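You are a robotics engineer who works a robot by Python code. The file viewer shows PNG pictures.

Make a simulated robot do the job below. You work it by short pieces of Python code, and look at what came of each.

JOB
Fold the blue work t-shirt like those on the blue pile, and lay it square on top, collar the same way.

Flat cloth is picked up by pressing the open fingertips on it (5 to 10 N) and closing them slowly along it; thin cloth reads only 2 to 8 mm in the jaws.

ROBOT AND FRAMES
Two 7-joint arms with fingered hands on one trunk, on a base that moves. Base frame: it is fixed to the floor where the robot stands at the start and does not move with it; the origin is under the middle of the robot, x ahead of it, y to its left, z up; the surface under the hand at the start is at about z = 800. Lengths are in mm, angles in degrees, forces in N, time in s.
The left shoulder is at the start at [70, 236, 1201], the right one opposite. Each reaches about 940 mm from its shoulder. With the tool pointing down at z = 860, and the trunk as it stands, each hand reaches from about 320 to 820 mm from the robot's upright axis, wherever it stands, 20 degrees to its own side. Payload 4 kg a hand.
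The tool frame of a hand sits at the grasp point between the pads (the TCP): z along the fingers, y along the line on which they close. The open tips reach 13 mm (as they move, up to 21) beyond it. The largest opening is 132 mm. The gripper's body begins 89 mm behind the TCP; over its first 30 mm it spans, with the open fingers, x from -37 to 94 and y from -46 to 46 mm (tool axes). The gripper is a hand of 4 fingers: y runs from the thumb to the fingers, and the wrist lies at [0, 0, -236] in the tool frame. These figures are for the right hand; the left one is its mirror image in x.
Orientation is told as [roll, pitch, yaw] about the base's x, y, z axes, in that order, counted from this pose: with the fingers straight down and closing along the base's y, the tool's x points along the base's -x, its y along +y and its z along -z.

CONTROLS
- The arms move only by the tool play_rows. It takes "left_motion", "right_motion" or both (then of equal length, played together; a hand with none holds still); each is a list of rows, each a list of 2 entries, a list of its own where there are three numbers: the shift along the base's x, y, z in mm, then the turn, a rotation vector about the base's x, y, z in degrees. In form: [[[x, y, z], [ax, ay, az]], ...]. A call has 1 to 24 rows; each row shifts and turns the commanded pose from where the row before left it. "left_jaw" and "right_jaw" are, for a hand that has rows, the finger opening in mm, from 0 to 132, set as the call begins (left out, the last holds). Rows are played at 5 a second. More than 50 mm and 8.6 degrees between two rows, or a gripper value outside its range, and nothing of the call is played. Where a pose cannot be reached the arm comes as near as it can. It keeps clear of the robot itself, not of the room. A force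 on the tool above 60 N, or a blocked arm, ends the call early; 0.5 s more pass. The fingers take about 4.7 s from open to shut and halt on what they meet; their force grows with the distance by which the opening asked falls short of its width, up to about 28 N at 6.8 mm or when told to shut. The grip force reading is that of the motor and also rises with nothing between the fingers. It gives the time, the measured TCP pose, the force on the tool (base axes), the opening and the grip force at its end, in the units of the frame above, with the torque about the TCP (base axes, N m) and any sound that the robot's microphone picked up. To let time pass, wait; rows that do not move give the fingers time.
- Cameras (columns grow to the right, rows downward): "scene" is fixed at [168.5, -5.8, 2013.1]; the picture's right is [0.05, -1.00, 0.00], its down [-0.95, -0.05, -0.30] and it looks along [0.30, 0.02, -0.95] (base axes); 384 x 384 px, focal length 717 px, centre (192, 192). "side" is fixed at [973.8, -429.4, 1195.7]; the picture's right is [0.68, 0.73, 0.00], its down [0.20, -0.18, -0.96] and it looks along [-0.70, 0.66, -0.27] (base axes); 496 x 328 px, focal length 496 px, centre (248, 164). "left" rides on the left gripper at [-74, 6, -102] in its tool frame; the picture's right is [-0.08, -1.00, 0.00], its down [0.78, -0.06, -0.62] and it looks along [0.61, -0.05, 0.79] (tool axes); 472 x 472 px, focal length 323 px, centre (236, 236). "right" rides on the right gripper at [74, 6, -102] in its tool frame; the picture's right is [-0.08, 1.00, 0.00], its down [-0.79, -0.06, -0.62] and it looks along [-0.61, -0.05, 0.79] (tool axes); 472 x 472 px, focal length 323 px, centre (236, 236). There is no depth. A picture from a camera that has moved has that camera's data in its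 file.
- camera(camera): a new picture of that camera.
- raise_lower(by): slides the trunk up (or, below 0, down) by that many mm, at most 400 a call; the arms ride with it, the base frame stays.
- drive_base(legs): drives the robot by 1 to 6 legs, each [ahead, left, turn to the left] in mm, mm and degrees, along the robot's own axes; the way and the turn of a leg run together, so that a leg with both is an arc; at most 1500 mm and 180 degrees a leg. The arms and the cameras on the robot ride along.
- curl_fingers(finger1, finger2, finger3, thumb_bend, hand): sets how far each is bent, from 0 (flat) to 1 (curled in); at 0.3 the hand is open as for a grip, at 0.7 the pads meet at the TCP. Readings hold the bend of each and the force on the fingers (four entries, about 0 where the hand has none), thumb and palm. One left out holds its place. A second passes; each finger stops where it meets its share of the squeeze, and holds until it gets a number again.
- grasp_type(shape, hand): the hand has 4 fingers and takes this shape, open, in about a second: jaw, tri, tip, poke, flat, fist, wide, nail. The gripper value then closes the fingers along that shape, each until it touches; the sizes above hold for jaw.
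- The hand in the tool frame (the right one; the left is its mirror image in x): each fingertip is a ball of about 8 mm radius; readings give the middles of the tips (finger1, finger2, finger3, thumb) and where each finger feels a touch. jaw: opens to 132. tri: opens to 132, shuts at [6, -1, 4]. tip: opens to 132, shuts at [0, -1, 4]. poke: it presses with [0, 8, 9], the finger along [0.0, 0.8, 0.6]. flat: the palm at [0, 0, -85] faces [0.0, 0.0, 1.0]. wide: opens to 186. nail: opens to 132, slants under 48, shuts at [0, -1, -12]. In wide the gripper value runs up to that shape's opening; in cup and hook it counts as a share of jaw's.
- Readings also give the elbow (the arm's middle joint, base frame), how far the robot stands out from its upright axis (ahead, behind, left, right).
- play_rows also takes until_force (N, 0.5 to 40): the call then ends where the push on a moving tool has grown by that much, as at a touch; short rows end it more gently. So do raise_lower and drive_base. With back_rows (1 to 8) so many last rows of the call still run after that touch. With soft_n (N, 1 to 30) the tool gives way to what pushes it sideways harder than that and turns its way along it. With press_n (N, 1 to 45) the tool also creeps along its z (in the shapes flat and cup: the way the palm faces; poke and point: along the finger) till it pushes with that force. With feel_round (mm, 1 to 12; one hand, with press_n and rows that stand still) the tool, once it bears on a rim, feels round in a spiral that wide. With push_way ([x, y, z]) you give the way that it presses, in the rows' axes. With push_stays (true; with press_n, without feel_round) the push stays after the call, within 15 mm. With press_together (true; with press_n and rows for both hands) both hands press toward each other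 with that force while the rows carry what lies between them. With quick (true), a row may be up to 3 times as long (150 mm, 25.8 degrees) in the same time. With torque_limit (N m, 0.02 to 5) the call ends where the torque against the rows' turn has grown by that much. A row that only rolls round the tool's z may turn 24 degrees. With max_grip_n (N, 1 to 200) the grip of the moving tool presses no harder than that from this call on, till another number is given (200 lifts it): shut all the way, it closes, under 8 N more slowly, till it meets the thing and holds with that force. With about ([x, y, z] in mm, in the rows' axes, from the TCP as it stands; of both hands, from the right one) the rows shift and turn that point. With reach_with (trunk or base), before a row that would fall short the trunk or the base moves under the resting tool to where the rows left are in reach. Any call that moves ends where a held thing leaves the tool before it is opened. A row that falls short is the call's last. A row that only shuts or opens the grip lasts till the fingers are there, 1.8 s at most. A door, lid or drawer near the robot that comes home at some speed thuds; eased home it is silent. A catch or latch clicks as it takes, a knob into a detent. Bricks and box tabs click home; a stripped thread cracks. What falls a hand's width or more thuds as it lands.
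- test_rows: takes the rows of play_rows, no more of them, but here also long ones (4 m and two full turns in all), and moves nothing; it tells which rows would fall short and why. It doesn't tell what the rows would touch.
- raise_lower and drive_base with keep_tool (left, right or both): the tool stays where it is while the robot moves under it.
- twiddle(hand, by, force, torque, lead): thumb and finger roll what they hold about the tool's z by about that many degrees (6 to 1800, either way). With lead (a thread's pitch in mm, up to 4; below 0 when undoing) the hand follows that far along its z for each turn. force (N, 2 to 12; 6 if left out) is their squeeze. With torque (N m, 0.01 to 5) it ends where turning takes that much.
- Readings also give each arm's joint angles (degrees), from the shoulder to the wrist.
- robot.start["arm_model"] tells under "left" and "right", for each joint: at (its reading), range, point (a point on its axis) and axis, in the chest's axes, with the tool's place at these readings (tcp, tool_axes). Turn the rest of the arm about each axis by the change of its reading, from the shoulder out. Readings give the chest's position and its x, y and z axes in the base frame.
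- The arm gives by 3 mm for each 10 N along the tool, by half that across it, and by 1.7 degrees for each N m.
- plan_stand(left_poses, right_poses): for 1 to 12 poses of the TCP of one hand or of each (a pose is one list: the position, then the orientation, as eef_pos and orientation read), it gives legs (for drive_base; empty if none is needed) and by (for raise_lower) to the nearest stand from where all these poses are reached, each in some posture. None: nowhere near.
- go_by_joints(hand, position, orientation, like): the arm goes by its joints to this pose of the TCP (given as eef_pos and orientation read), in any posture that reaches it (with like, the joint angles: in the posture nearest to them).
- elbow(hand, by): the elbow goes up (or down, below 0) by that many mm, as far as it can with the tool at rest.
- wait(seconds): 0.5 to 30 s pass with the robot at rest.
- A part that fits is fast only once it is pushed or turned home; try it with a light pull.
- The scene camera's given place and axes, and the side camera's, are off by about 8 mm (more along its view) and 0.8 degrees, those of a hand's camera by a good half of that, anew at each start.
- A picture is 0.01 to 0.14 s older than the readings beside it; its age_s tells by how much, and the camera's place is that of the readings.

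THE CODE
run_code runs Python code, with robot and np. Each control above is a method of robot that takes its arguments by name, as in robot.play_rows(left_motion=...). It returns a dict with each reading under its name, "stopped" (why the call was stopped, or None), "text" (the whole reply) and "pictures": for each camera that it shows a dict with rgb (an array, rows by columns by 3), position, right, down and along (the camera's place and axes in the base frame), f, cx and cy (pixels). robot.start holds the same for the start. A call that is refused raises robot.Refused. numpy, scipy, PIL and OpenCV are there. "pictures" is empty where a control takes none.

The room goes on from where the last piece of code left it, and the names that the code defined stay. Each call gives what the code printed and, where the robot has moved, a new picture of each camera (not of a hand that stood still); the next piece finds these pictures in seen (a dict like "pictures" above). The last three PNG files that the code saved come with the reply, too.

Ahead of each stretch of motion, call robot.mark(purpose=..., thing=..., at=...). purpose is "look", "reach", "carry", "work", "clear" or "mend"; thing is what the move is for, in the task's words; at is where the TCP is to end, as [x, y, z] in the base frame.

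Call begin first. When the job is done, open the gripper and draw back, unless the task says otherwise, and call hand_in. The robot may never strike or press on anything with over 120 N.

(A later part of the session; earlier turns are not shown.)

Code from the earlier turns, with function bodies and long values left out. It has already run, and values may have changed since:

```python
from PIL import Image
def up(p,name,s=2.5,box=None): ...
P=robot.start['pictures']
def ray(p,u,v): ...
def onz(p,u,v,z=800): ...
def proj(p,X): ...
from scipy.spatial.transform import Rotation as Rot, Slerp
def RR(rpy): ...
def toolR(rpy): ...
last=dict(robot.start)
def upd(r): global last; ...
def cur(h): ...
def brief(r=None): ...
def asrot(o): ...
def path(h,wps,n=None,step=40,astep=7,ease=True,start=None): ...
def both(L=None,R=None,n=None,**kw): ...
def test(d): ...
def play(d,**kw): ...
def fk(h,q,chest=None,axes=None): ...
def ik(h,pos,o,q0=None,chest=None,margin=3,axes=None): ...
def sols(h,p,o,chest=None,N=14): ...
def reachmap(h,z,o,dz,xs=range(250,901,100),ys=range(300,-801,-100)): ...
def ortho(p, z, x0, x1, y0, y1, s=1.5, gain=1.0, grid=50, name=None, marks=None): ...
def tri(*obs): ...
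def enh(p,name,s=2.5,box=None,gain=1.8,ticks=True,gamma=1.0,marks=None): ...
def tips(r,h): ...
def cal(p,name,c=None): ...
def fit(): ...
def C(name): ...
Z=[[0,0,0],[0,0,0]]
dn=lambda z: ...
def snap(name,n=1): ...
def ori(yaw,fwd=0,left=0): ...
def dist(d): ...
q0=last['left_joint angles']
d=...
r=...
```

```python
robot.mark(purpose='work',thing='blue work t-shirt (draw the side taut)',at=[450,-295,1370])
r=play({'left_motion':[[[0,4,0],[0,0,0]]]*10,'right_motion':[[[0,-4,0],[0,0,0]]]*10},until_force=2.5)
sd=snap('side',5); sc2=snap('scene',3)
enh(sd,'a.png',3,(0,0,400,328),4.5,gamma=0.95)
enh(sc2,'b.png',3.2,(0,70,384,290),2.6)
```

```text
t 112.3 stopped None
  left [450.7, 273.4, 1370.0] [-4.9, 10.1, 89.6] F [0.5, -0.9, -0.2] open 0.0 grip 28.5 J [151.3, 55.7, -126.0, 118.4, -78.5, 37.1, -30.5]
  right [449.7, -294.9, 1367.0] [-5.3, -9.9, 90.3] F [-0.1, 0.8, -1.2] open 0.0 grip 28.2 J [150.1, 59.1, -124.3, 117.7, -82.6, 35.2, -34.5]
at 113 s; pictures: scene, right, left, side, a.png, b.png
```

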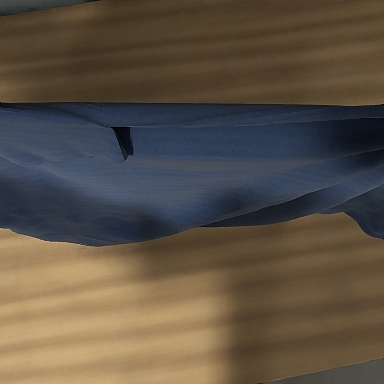

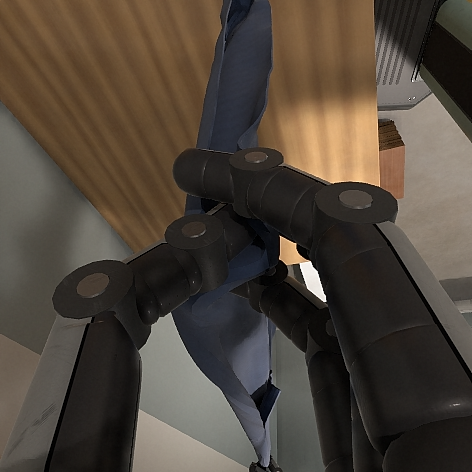

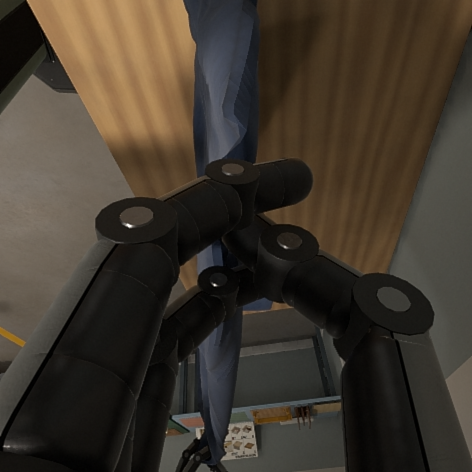

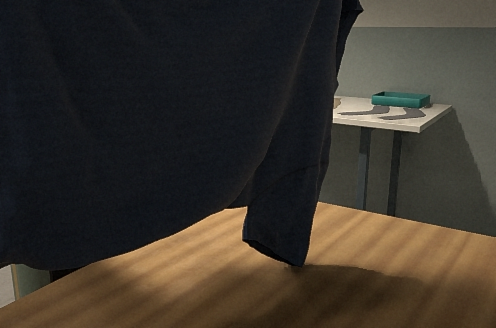

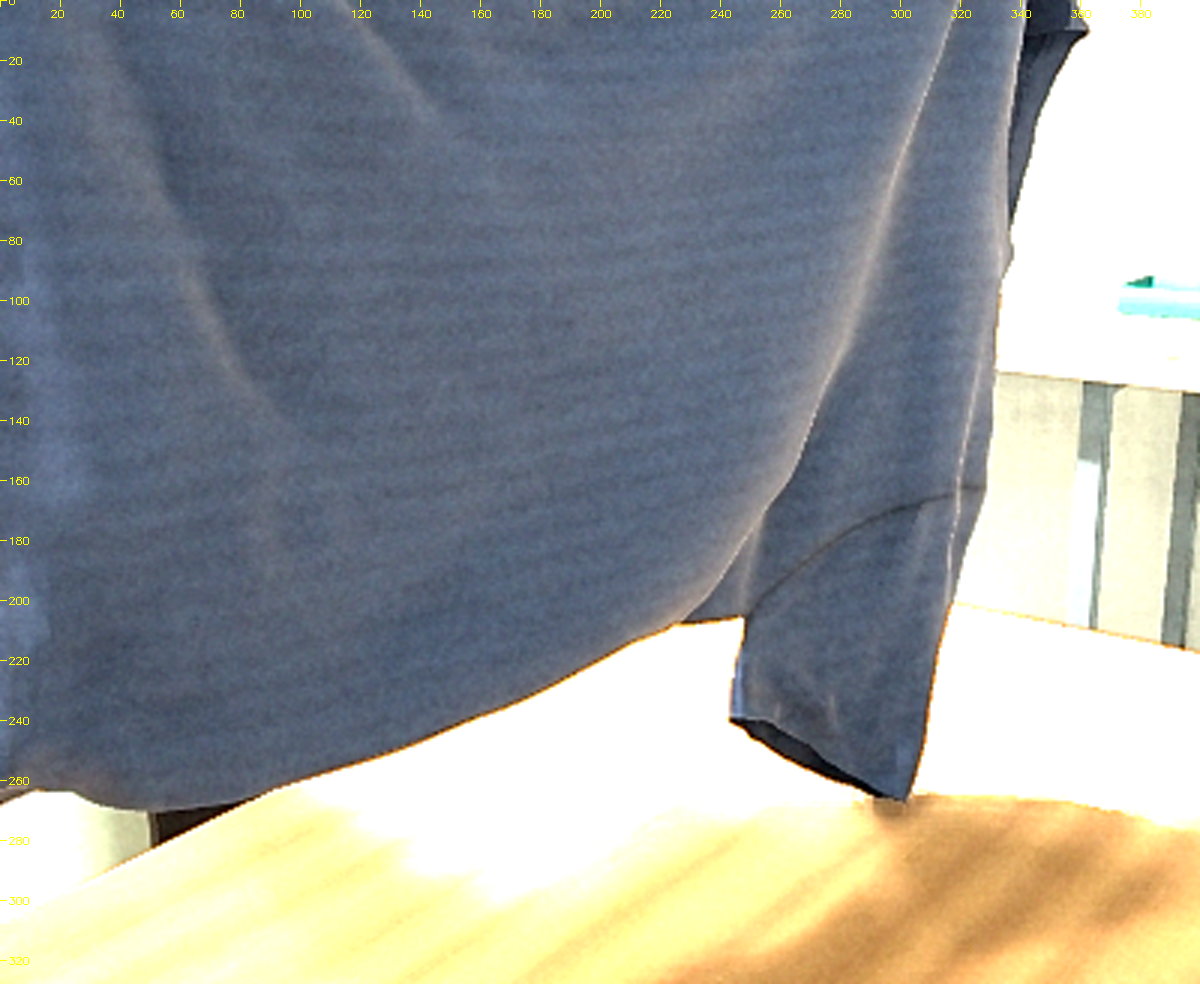

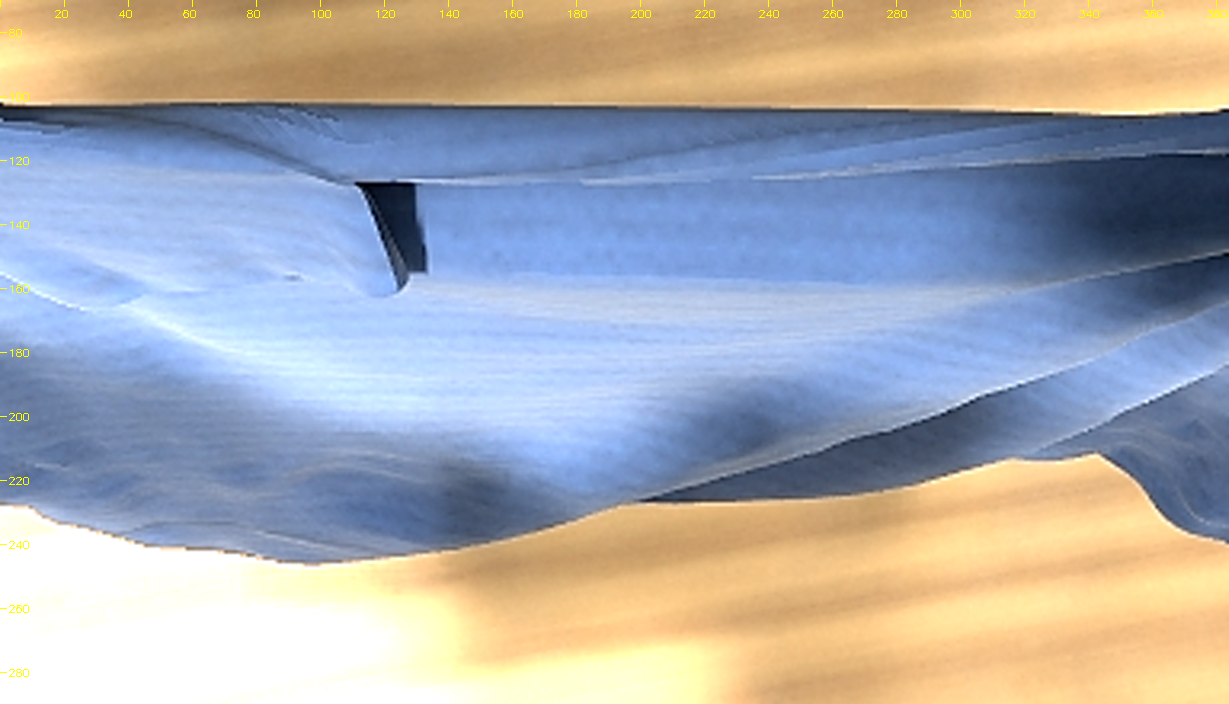

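```python
def onx(p,u,v,x):
    o,d=ray(p,u,v); return o+d*(x-o[0])/d[0]
for uv in [(50,270),(150,242),(248,205),(328,163),(302,267),(243,240),(362,11)]: print(uv,onx(sd,*uv,455))
yl,yr=258,-325
d=both(L=[([370,yl+5,1385],ori(90,-5,-10)),([295,yl,1375],ori(90,-15,-12))],R=[([370,yr+10,1385],ori(90,-5,10)),([295,yr,1375],ori(90,-15,12))],step=25)
r=test(d)
```

```text
(50, 270) [ 455.  -242.8  931. ]
(150, 242) [ 455.  -111.4  923.8]
(248, 205) [455.   65.6 929.9]
(328, 163) [455.  263.1 959. ]
(302, 267) [455.  199.5 776.5]
(243, 240) [455.   54.7 874.7]
(362, 11) [ 455.   341.8 1220.4]
right hand would fall short: row 6, 7, 8, 9 (row 6: joint 1, 5 at its end (1 is at the shoulder); short by 23.0 mm and 3.0 degrees; another posture of the arm reaches the last pose; with reach_with the robot looks for a place from which the rows are in reach)
left fingertips at the last pose, as now bent (base frame): [[308.0, 281.0, 1369.0], [280.0, 257.0, 1369.0], [307.0, 236.0, 1378.0], [297.0, 258.0, 1376.0]]
right fingertips at the last pose, as now bent (base frame): [[304.0, -348.0, 1370.0], [277.0, -324.0, 1373.0], [302.0, -302.0, 1378.0], [294.0, -325.0, 1375.0]]
at 113 s; pictures: scene, side
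```

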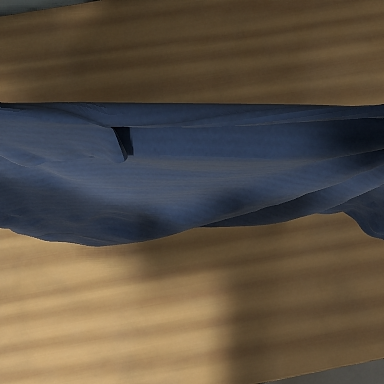

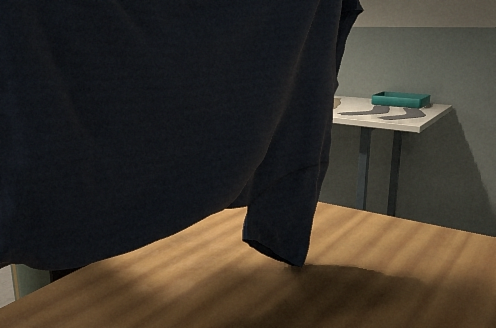

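```python
l=snap('left',1); rr=snap('right',1)
pl=cal(P['left'],'left')
print('behind: pallet',onz(pl,152,404,140),onz(pl,250,402,140),'yellow line',onz(pl,380,391,0))
print('box in right view',[onz(rr,*uv,z).round(0).tolist() for uv in [(400,122),(404,198),(380,121)] for z in (0,250)])
print('base plate',[onz(rr,*uv,z).round(0).tolist() for uv in [(378,108),(425,102),(376,40)] for z in (200,)],[onz(l,*uv,200).round(0).tolist() for uv in [(35,78),(72,82)]])
a=enh(rr,None,4,(340,0,472,260),2.0); b=enh(l,None,4,(0,0,132,260),2.0)
Image.fromarray(np.hstack([a,b])).save('a.png')
print(last['stands out'],last['robot x, y, heading'],last['trunk travel left (down, up)'])
```

```text
behind: pallet [-1856.4   626.7   140. ] [-1758.4   -77.8   140. ] yellow line [-1790.2 -1091.1     0. ]
box in right view [[-145.0, 434.0, -0.0], [-45.0, 293.0, 250.0], [-294.0, 904.0, 0.0], [-168.0, 682.0, 250.0], [-54.0, 425.0, 0.0], [30.0, 286.0, 250.0]]
base plate [[33.0, 258.0, 200.0], [-134.0, 243.0, 200.0], [94.0, 17.0, 200.0]] [[-167.0, -195.0, 200.0], [-40.0, -202.0, 200.0]]
[500.0, 290.0, 590.0, 600.0] [-0.8, 1.1, 0.1] [-936.0, 4.0]
at 113 s; pictures: a.png
```

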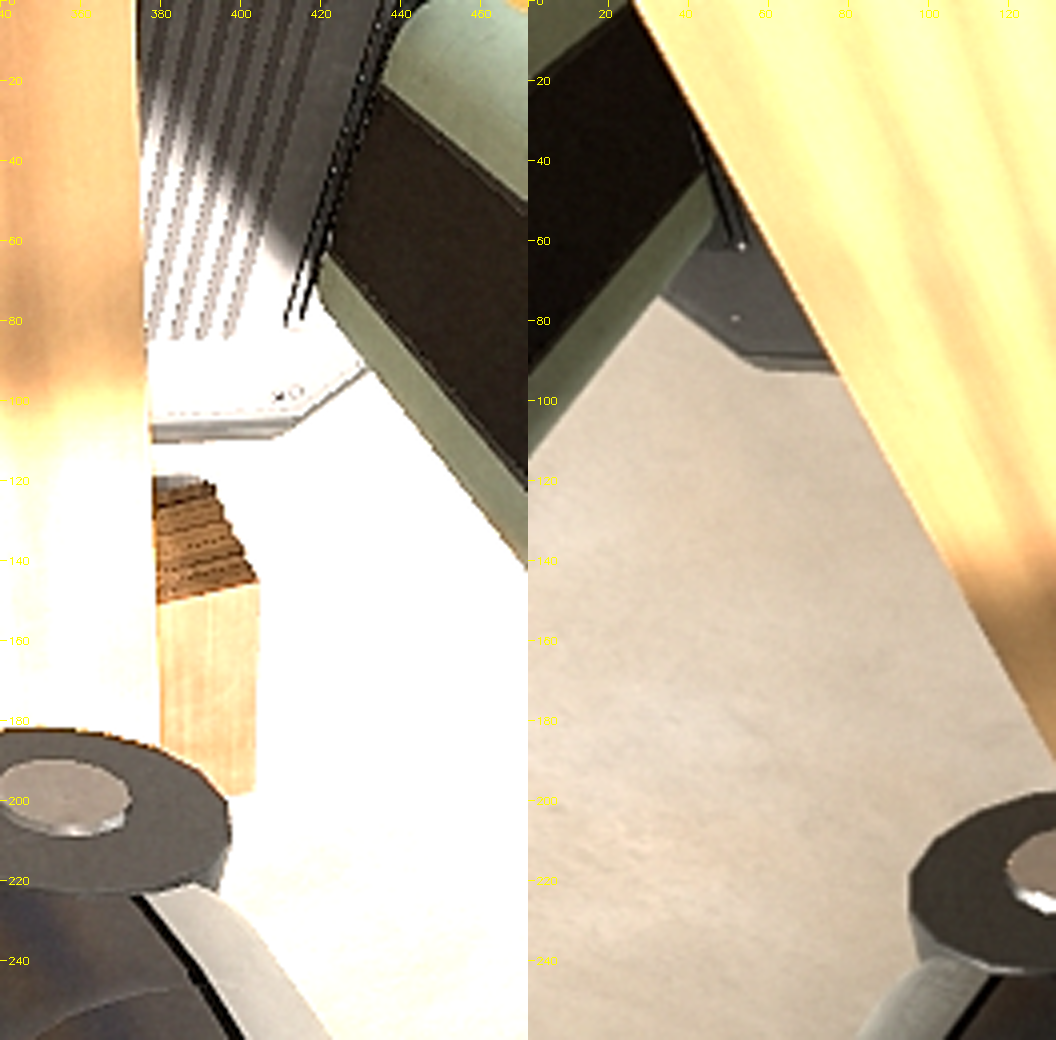

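```python
for x,fw,lf in [(350,-8,28),(350,-5,35),(370,-5,25)]:
    d=both(L=[([x,285,1400],ori(90,fw,-lf))],R=[([x,-285,1400],ori(90,fw,lf))],step=20)
    r=test(d)
```

```text
every row is in reach
left fingertips at the last pose, as now bent (base frame): [[363.0, 306.0, 1390.0], [336.0, 281.0, 1393.0], [363.0, 265.0, 1410.0], [352.0, 285.0, 1401.0]]
right fingertips at the last pose, as now bent (base frame): [[359.0, -306.0, 1390.0], [333.0, -282.0, 1396.0], [357.0, -265.0, 1410.0], [349.0, -285.0, 1400.0]]
left hand would fall short: row 8 (row 8: joint 1, 5 at its end (1 is at the shoulder); short by 4.0 mm and 1.0 degrees; another posture of the arm reaches the last pose; with reach_with the robot looks for a place from which the rows are in reach)
right hand would fall short: row 8 (row 8: joint 1, 5 at its end (1 is at the shoulder); short by 4.0 mm and 1.0 degrees; another posture of the arm reaches the last pose; with reach_with the robot looks for a place from which the rows are in reach)
left fingertips at the last pose, as now bent (base frame): [[364.0, 305.0, 1388.0], [336.0, 280.0, 1393.0], [363.0, 266.0, 1413.0], [352.0, 285.0, 1401.0]]
right fingertips at the last pose, as now bent (base frame): [[359.0, -305.0, 1388.0], [333.0, -282.0, 1396.0], [357.0, -266.0, 1413.0], [349.0, -285.0, 1400.0]]
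every row is in reach
left fingertips at the last pose, as now bent (base frame): [[384.0, 306.0, 1391.0], [356.0, 281.0, 1392.0], [382.0, 264.0, 1410.0], [372.0, 285.0, 1401.0]]
right fingertips at the last pose, as now bent (base frame): [[379.0, -307.0, 1391.0], [353.0, -282.0, 1395.0], [377.0, -264.0, 1409.0], [369.0, -285.0, 1400.0]]
at 113 s; pictures: scene, side
```

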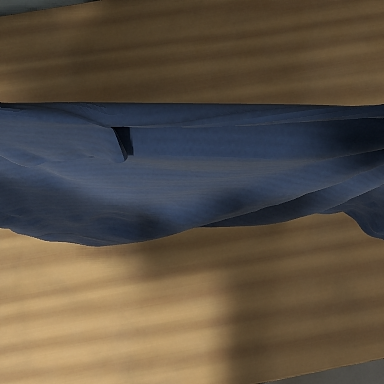

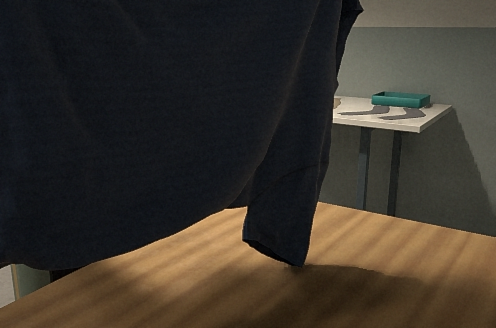

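```python
d=both(L=[([420,287,1402],ori(90,0,-16))],R=[([420,-287,1402],ori(90,0,16))],step=12)
r=test(d)
if 'short' not in r['text']:
    robot.mark(purpose='carry',thing='blue work t-shirt (to the near edge, to lay it flat)',at=[143,168,1402])
    r=play(d)
    r=upd(robot.drive_base(legs=[[-217,-189,14.2]])); brief(r); print(r['robot x, y, heading'],r['chest position'],r['chest axes'])
```

```text
every row is in reach
left fingertips at the last pose, as now bent (base frame): [[434.0, 310.0, 1398.0], [407.0, 284.0, 1393.0], [432.0, 265.0, 1409.0], [422.0, 287.0, 1403.0]]
right fingertips at the last pose, as now bent (base frame): [[430.0, -310.0, 1398.0], [404.0, -285.0, 1396.0], [427.0, -265.0, 1409.0], [419.0, -287.0, 1402.0]]
t 114.4 stopped None
  left [419.6, 286.7, 1401.7] [-0.3, 15.7, 90.0] F [0.3, -1.2, 0.0] open 0.0 grip 28.2 J [157.4, 58.6, -128.5, 115.6, -83.7, 47.0, -37.1]
  right [418.8, -286.9, 1403.0] [-0.1, -16.2, 89.9] F [0.1, 1.3, -1.0] open 0.0 grip 27.6 J [157.5, 58.8, -128.5, 115.3, -83.7, 47.4, -37.2]
t 117.1 stopped None
  left [142.6, 165.0, 1402.9] [-0.2, 15.7, 104.4] F [0.9, -0.9, 0.2] open 0.0 grip 28.1 J [157.3, 58.5, -128.5, 115.3, -83.9, 47.2, -37.3]
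  right [284.2, -391.1, 1402.9] [-0.2, -16.3, 104.2] F [-0.3, 1.5, -0.4] open 0.0 grip 28.3 J [157.5, 58.8, -128.5, 115.3, -83.7, 47.4, -37.2]
[-190.5, -217.3, 14.5] [-189.8, -216.1, 1455.3] [[0.9689, 0.2475, -0.0012], [-0.2475, 0.9689, 0.0009], [0.0013, -0.0006, 1.0]]
at 117 s; pictures: scene, right, left, side
```

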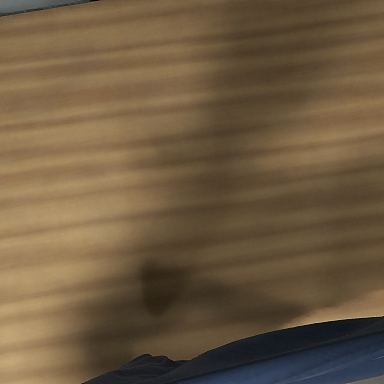

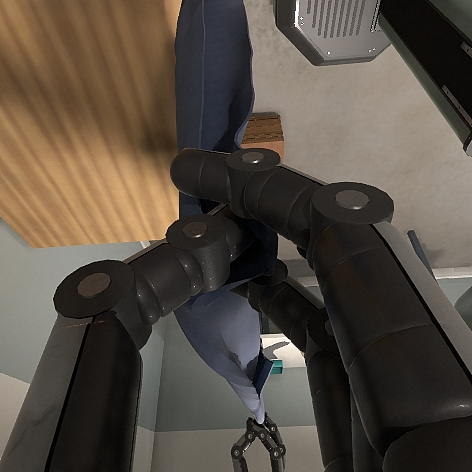

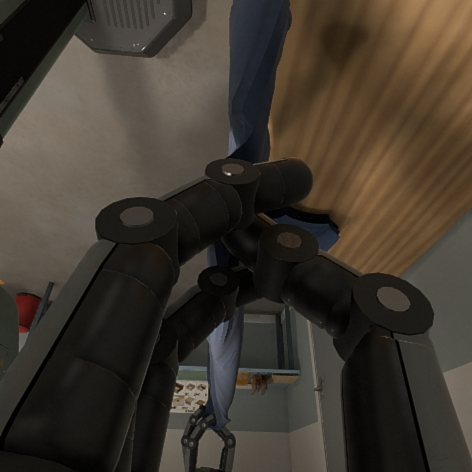

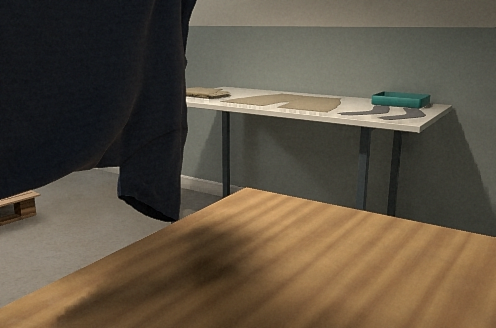

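```python
TH=14.3; RT=Rot.from_euler('z',TH,degrees=True); MT=RT.as_matrix()
def T(u,v,z): return MT@np.array([u,v,z],float)
def toT(X): return np.asarray(X,float)@MT
def oT(yaw,fwd=0,left=0): return RT*ori(yaw,fwd,left)
def orthoT(p,z,u0,u1,v0,v1,**kw):
    q=dict(p)
    for k in('position','right','down','along'): q[k]=toT(p[k])
    return ortho(q,z,u0,u1,v0,v1,**kw)
def wh():
    for h in('left','right'): print(h,'uvz',toT(cur(h)[0]))
    b=last['robot x, y, heading']; print('base uv',toT([b[0],b[1],0])[:2],b[2],'trunk',last['trunk travel left (down, up)'])
wh()
vl,vr=126,-451
W=[(200,1372,0,15),(300,1283,5,10),(470,1122,12,3)]
d=both(L=[(T(u,vl,z),oT(90,f,-s)) for u,z,f,s in W],R=[(T(u,vr,z),oT(90,f,s)) for u,z,f,s in W],step=22)
r=test(d)
if 'short' not in r['text']:
    robot.mark(purpose='work',thing='blue work t-shirt (lay it flat)',at=T(470,vl,1122).tolist())
    r=play(d); wh()
```

```text
left uvz [ 178.9  124.7 1402.9]
right uvz [ 178.8 -449.2 1402.9]
base uv [-238.3 -163.5] 14.5 trunk [-935.0, 5.0]
every row is in reach
left fingertips at the last pose, as now bent (base frame): [[433.0, 265.0, 1125.0], [416.0, 237.0, 1109.0], [442.0, 220.0, 1126.0], [427.0, 240.0, 1123.0]]
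right fingertips at the last pose, as now bent (base frame): [[584.0, -339.0, 1124.0], [554.0, -322.0, 1110.0], [569.0, -295.0, 1124.0], [566.0, -320.0, 1122.0]]
t 125.2 stopped None
  left [425.2, 239.9, 1121.4] [-11.8, 2.8, 103.8] F [0.4, -0.7, 0.4] open 0.0 grip 27.8 J [102.9, 30.9, -123.3, 66.5, -57.7, 15.4, -50.5]
  right [567.8, -318.9, 1121.5] [-11.9, -3.0, 104.7] F [-0.3, 1.2, -1.3] open 0.0 grip 28.0 J [103.0, 31.1, -123.3, 66.9, -57.5, 15.3, -50.2]
left uvz [ 471.3  127.4 1121.4]
right uvz [ 471.4 -449.3 1121.5]
base uv [-238.1 -163.3] 14.5 trunk [-935.0, 5.0]
at 125 s; pictures: scene, right, left, side
```

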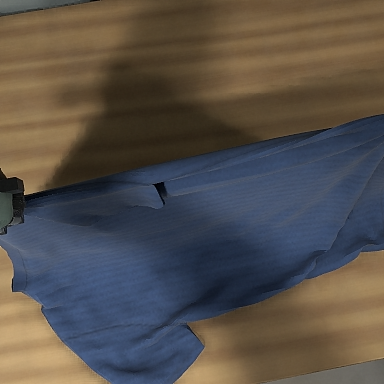

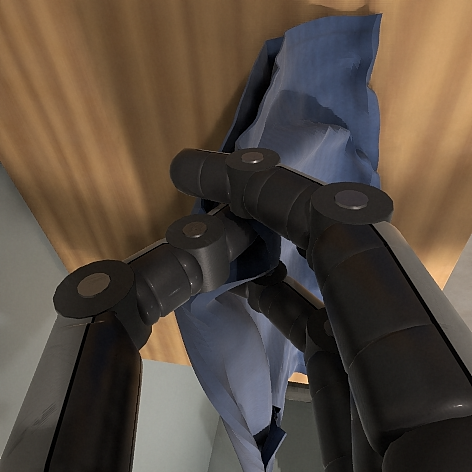

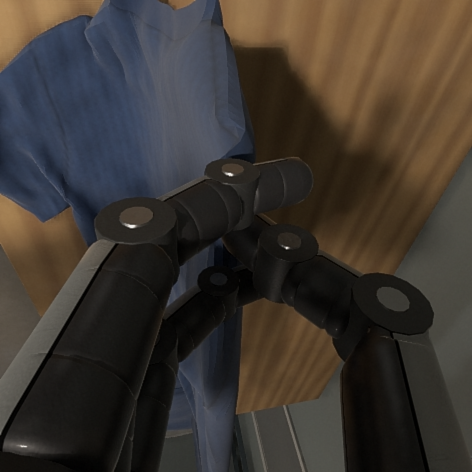

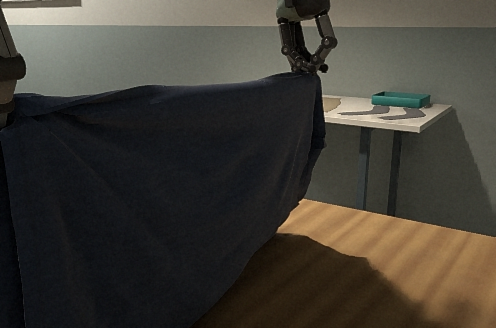

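```python
sc2=snap('scene',4); sd=snap('side',5); l=snap('left',3)
orthoT(sc2,806,180,700,-520,280,s=1.6,gain=2.4,name='a.png')
enh(sd,'b.png',6,(220,60,360,250),5,gamma=1.0)
enh(l,'c.png',4,(0,0,280,240),2.4,gamma=1.0)
```

```text
at 127 s; pictures: a.png, b.png, c.png
```

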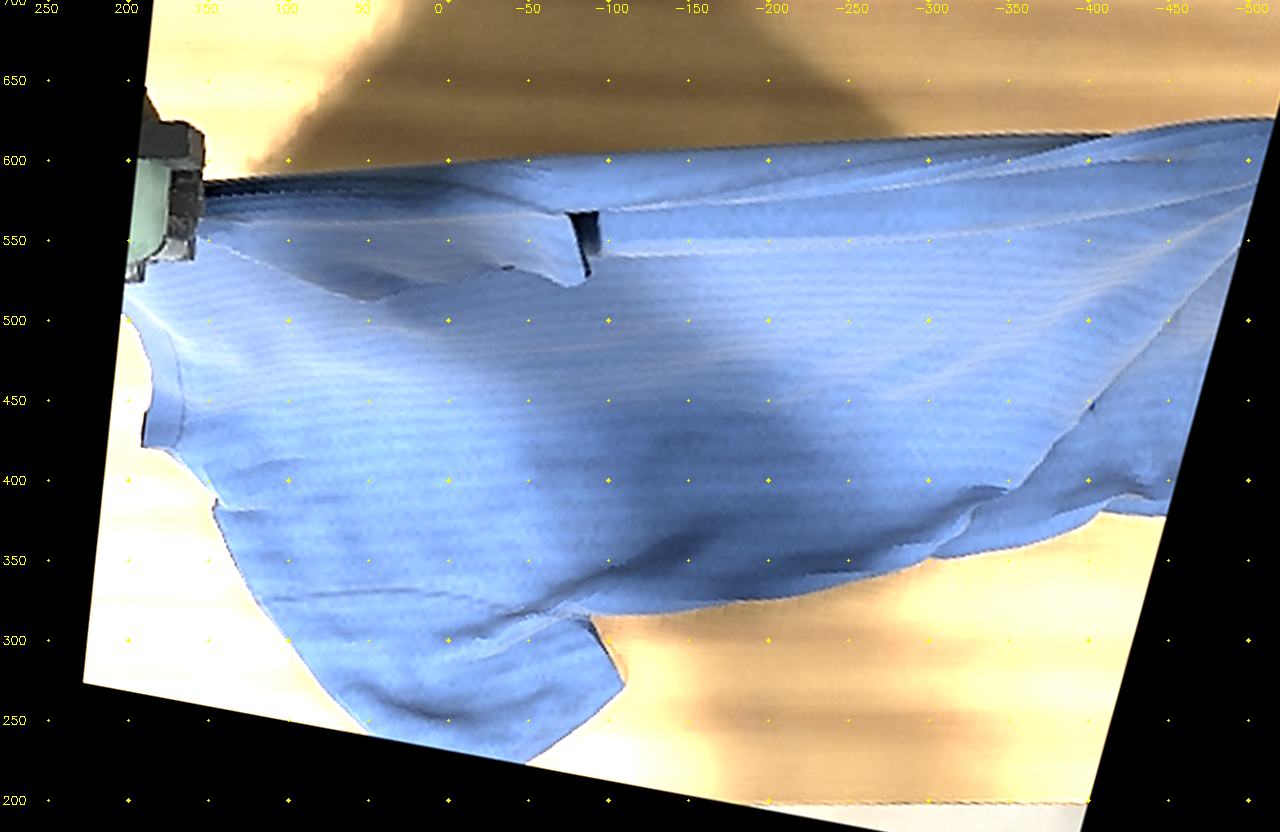

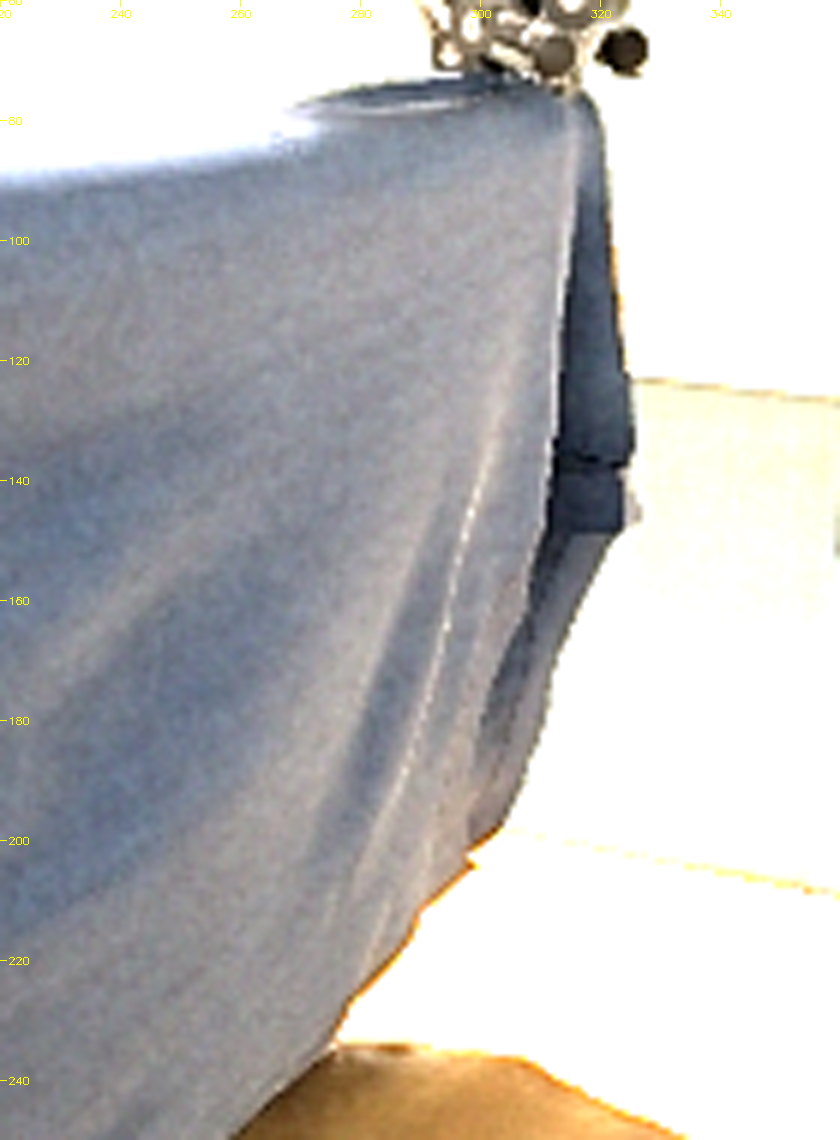

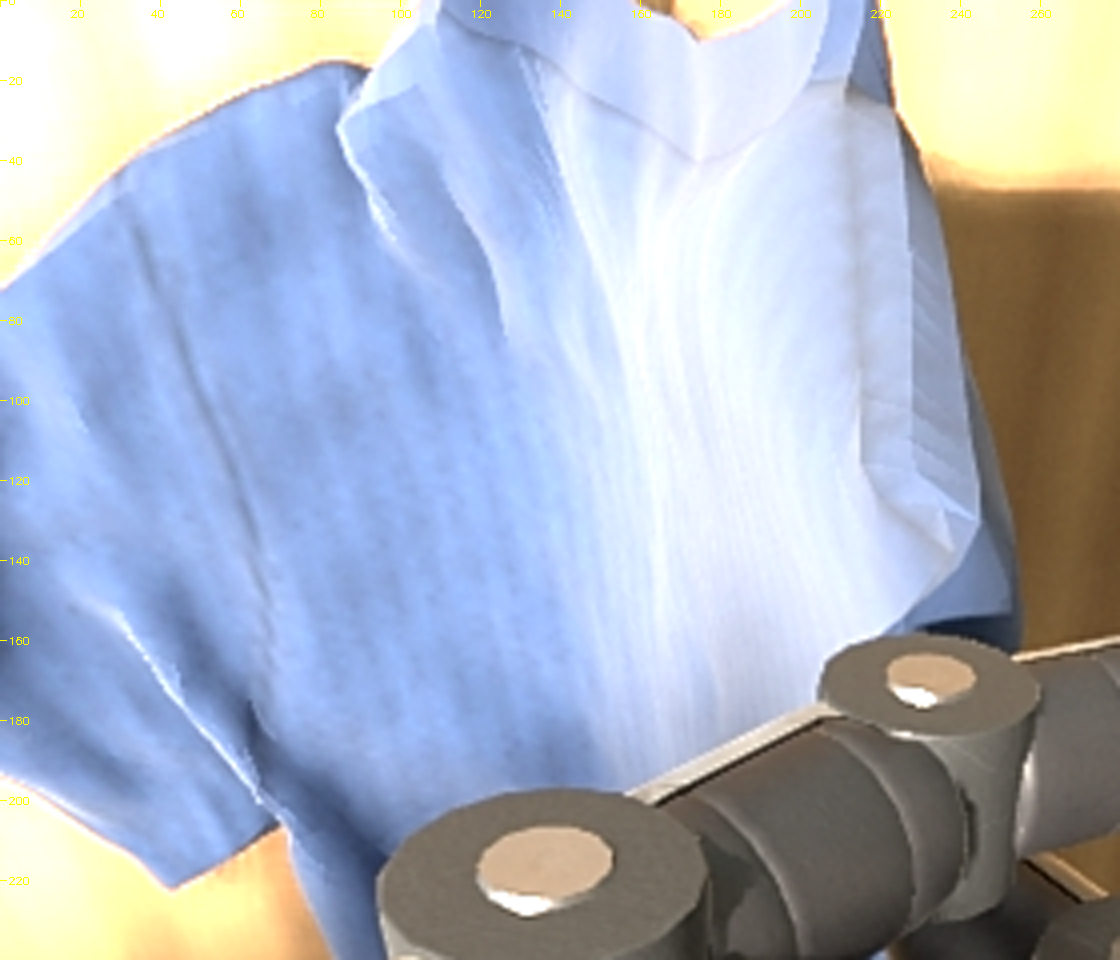

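```python
robot.mark(purpose='work',thing='blue work t-shirt (lay it flat)',at=T(470,vl,1122).tolist())
r=upd(robot.drive_base(legs=[[255,0,0]],keep_tool='both')); brief(r); wh()
```

```text
t 133.1 stopped None
  left [425.6, 239.8, 1121.6] [-11.9, 2.8, 103.8] F [0.5, -0.9, 0.1] open 0.0 grip 28.5 J [113.3, 62.7, -123.8, 128.2, -65.3, -8.8, -28.5]
  right [568.3, -318.8, 1121.5] [-12.2, -2.9, 104.7] F [0.1, 0.9, -1.2] open 0.0 grip 27.8 J [113.2, 63.2, -123.6, 128.4, -65.3, -9.3, -28.5]
left uvz [ 471.6  127.2 1121.6]
right uvz [ 471.9 -449.3 1121.5]
base uv [  17.4 -161. ] 14.4 trunk [-934.0, 6.0]
at 133 s; pictures: scene, side
```

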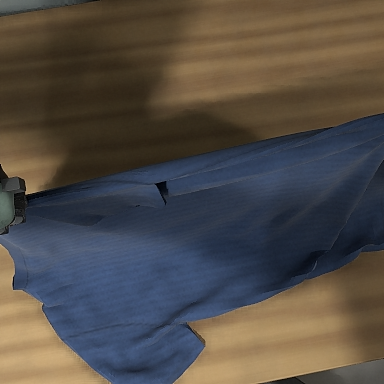

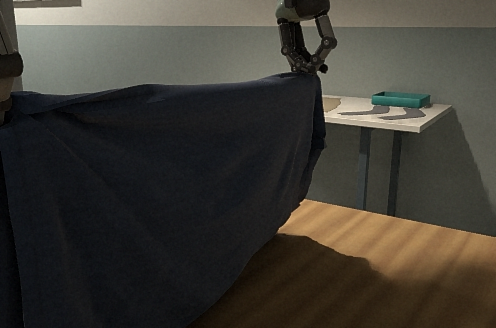

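```python
W=[(580,1020,12,0),(695,915,15,0)]
d=both(L=[(T(u,vl+1,z),oT(90,f,-s)) for u,z,f,s in W],R=[(T(u,vr-1,z),oT(90,f,s)) for u,z,f,s in W],step=22)
r=test(d)
if 'short' not in r['text']:
    robot.mark(purpose='work',thing='blue work t-shirt (lay it flat)',at=T(695,vl,915).tolist())
    r=play(d); wh()
    sc2=snap('scene',4); rr=snap('right',2); l=snap('left',2)
    orthoT(sc2,806,180,820,-520,280,s=1.5,gain=2.4,name='a.png')
    enh(rr,'b.png',2.2,None,2.4); enh(l,'c.png',2.2,None,2.4)
```

```text
every row is in reach
left fingertips at the last pose, as now bent (base frame): [[650.0, 320.0, 921.0], [633.0, 292.0, 902.0], [660.0, 275.0, 919.0], [645.0, 295.0, 917.0]]
right fingertips at the last pose, as now bent (base frame): [[801.0, -286.0, 919.0], [772.0, -270.0, 903.0], [787.0, -242.0, 916.0], [784.0, -267.0, 915.0]]
t 138.0 stopped None
  left [643.0, 294.3, 914.9] [-14.7, 0.2, 104.1] F [0.2, -1.3, 0.1] open 0.0 grip 28.3 J [80.3, 28.6, -122.7, 60.6, -40.9, 0.4, -51.4]
  right [785.6, -266.4, 914.1] [-14.9, 0.0, 104.4] F [-0.5, 1.2, -1.1] open 0.0 grip 28.4 J [80.0, 29.1, -122.2, 60.6, -41.0, -0.1, -51.9]
left uvz [695.8 126.4 914.9]
right uvz [ 695.5 -452.2  914.1]
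base uv [  17.2 -160.9] 14.4 trunk [-934.0, 6.0]
at 139 s; pictures: scene, right, left, side, a.png, b.png, c.png
```

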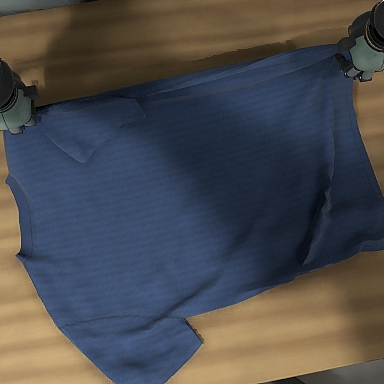

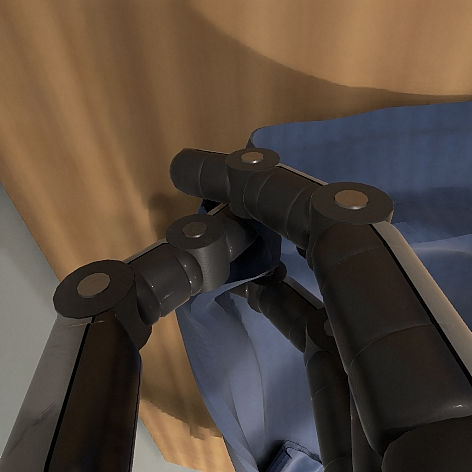

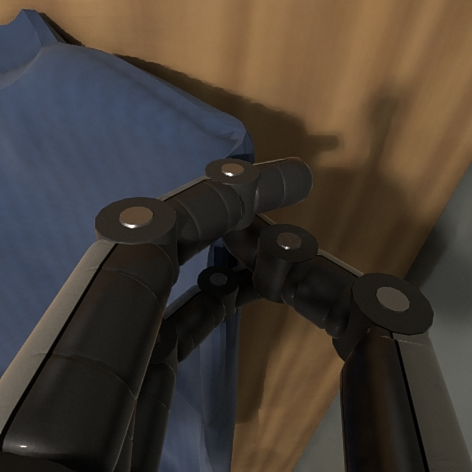

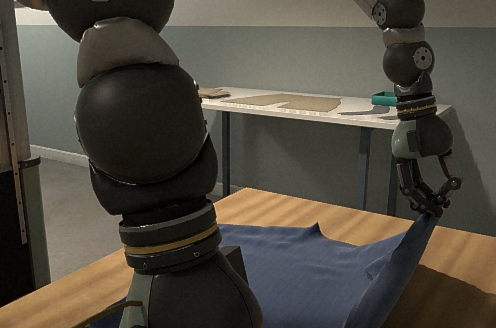

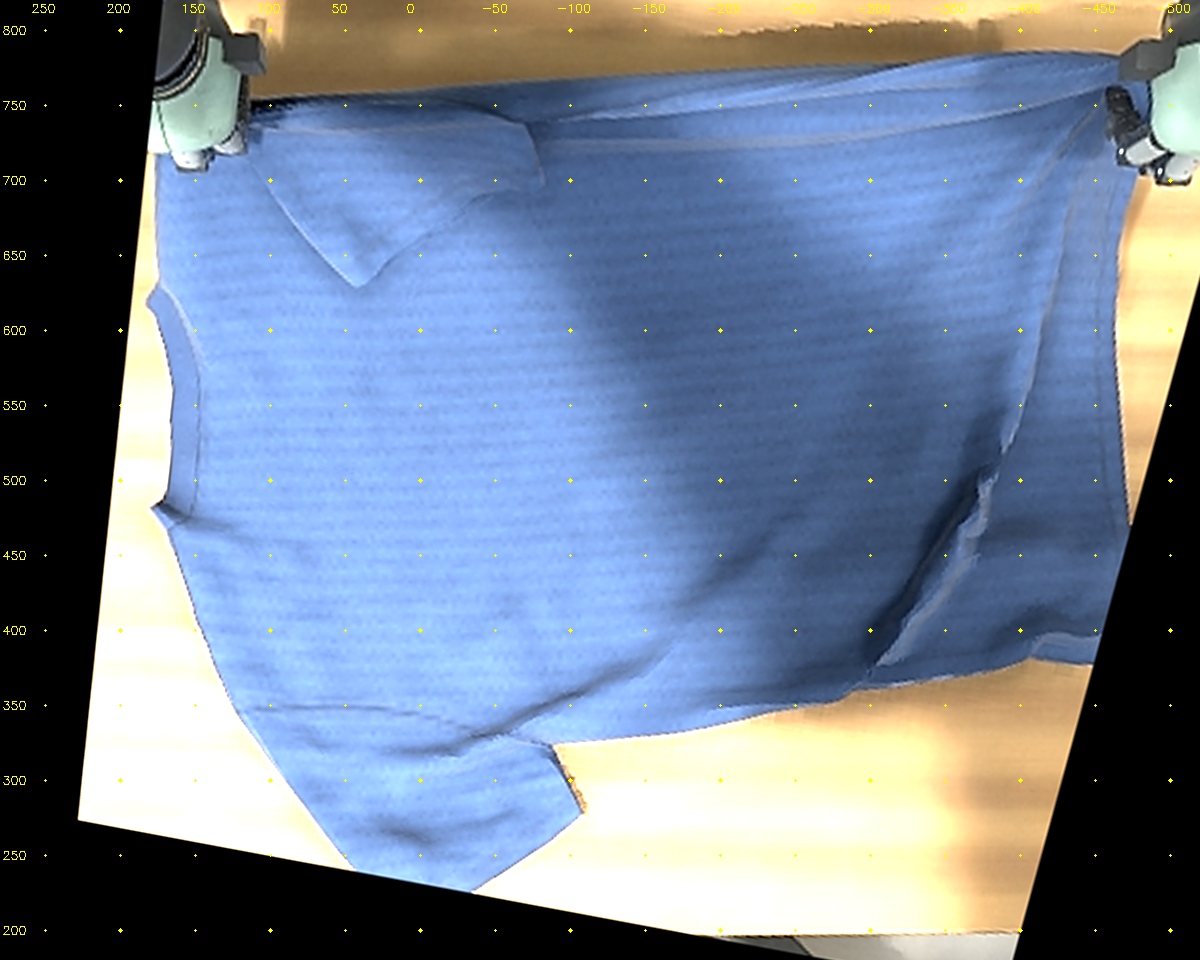

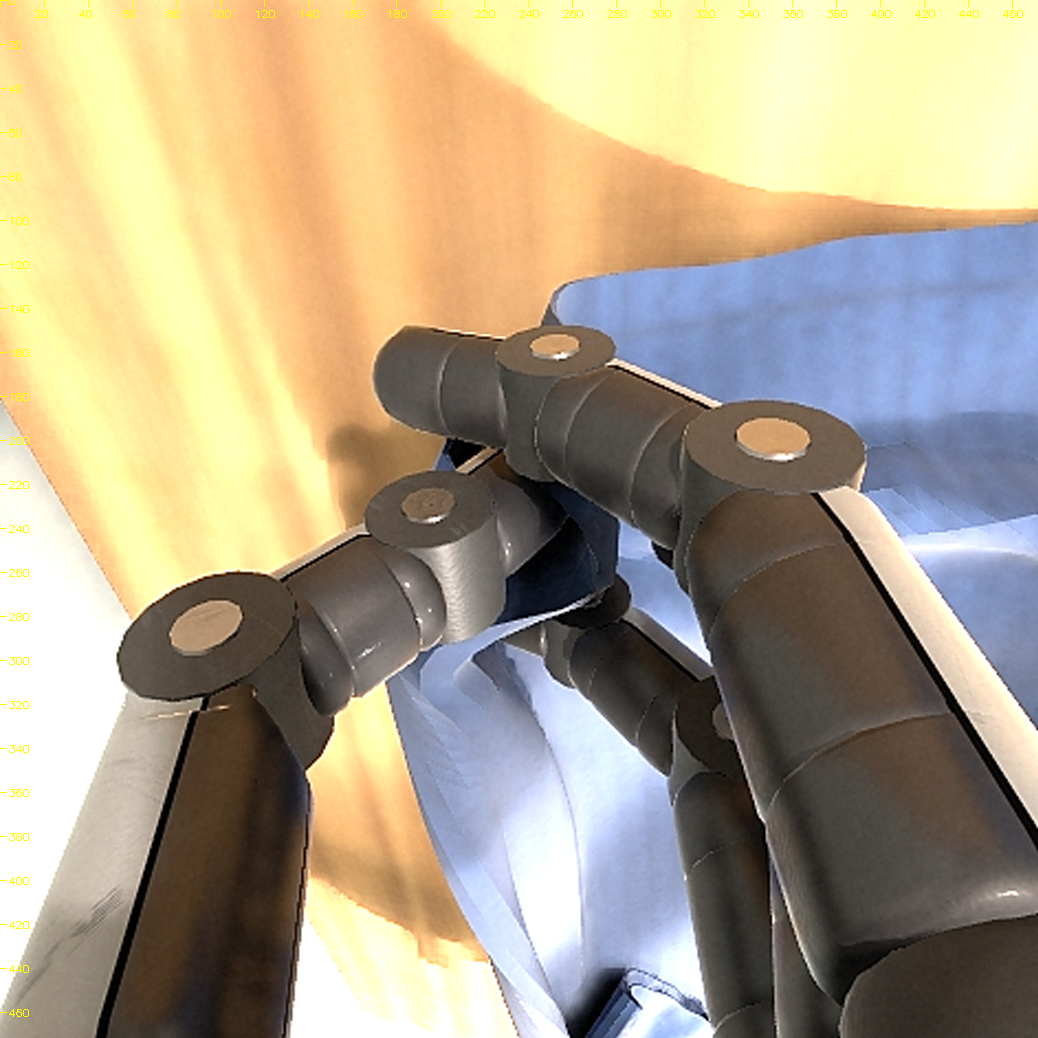

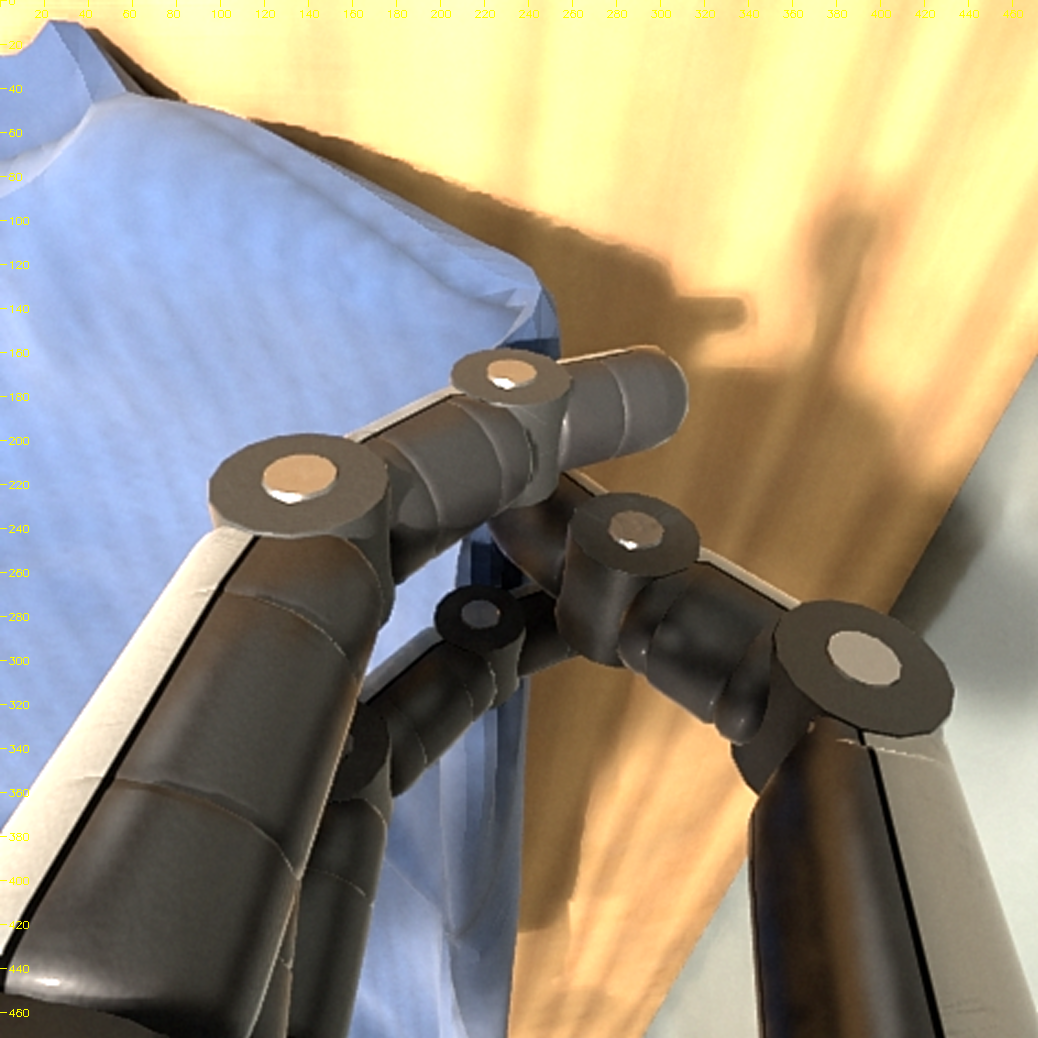

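```python
robot.mark(purpose='work',thing='blue work t-shirt (straighten it)',at=T(797,vl,845).tolist())
r=upd(robot.raise_lower(by=-155,keep_tool='both')); wh()
d=both(L=[(T(755,128,868),oT(90,25)),(T(797,130,845),oT(90,30))],R=[(T(735,-453,880),oT(90,22)),(T(762,-452,855),oT(90,26))],step=14)
r=test(d)
if 'short' not in r['text']:
    r=play(d); wh()
    sc2=snap('scene',4)
    orthoT(sc2,806,180,880,-520,280,s=1.5,gain=2.4,name='a.png')
```

```text
left uvz [695.5 126.8 915.1]
right uvz [ 695.5 -451.5  915.8]
base uv [  17.2 -160.9] 14.4 trunk [-779.0, 161.0]
every row is in reach
left fingertips at the last pose, as now bent (base frame): [[746.0, 348.0, 854.0], [735.0, 322.0, 830.0], [756.0, 303.0, 852.0], [742.0, 324.0, 847.0]]
right fingertips at the last pose, as now bent (base frame): [[865.0, -270.0, 861.0], [839.0, -253.0, 839.0], [851.0, -227.0, 857.0], [848.0, -251.0, 854.0]]
t 144.9 stopped None
  left [740.3, 323.2, 844.6] [-30.1, -0.3, 104.4] F [-0.3, -1.3, 0.6] open 0.0 grip 27.7 J [84.8, 28.2, -120.7, 57.1, -34.3, -4.7, -54.2]
  right [850.0, -250.4, 853.7] [-26.1, 0.2, 104.4] F [-0.5, 1.4, -1.2] open 0.0 grip 28.0 J [87.9, 32.2, -120.5, 65.8, -39.3, -5.6, -52.1]
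left uvz [797.2 130.3 844.6]
right uvz [ 761.8 -452.6  853.7]
base uv [  17.2 -160.9] 14.4 trunk [-779.0, 161.0]
at 146 s; pictures: scene, right, left, side, a.png
```

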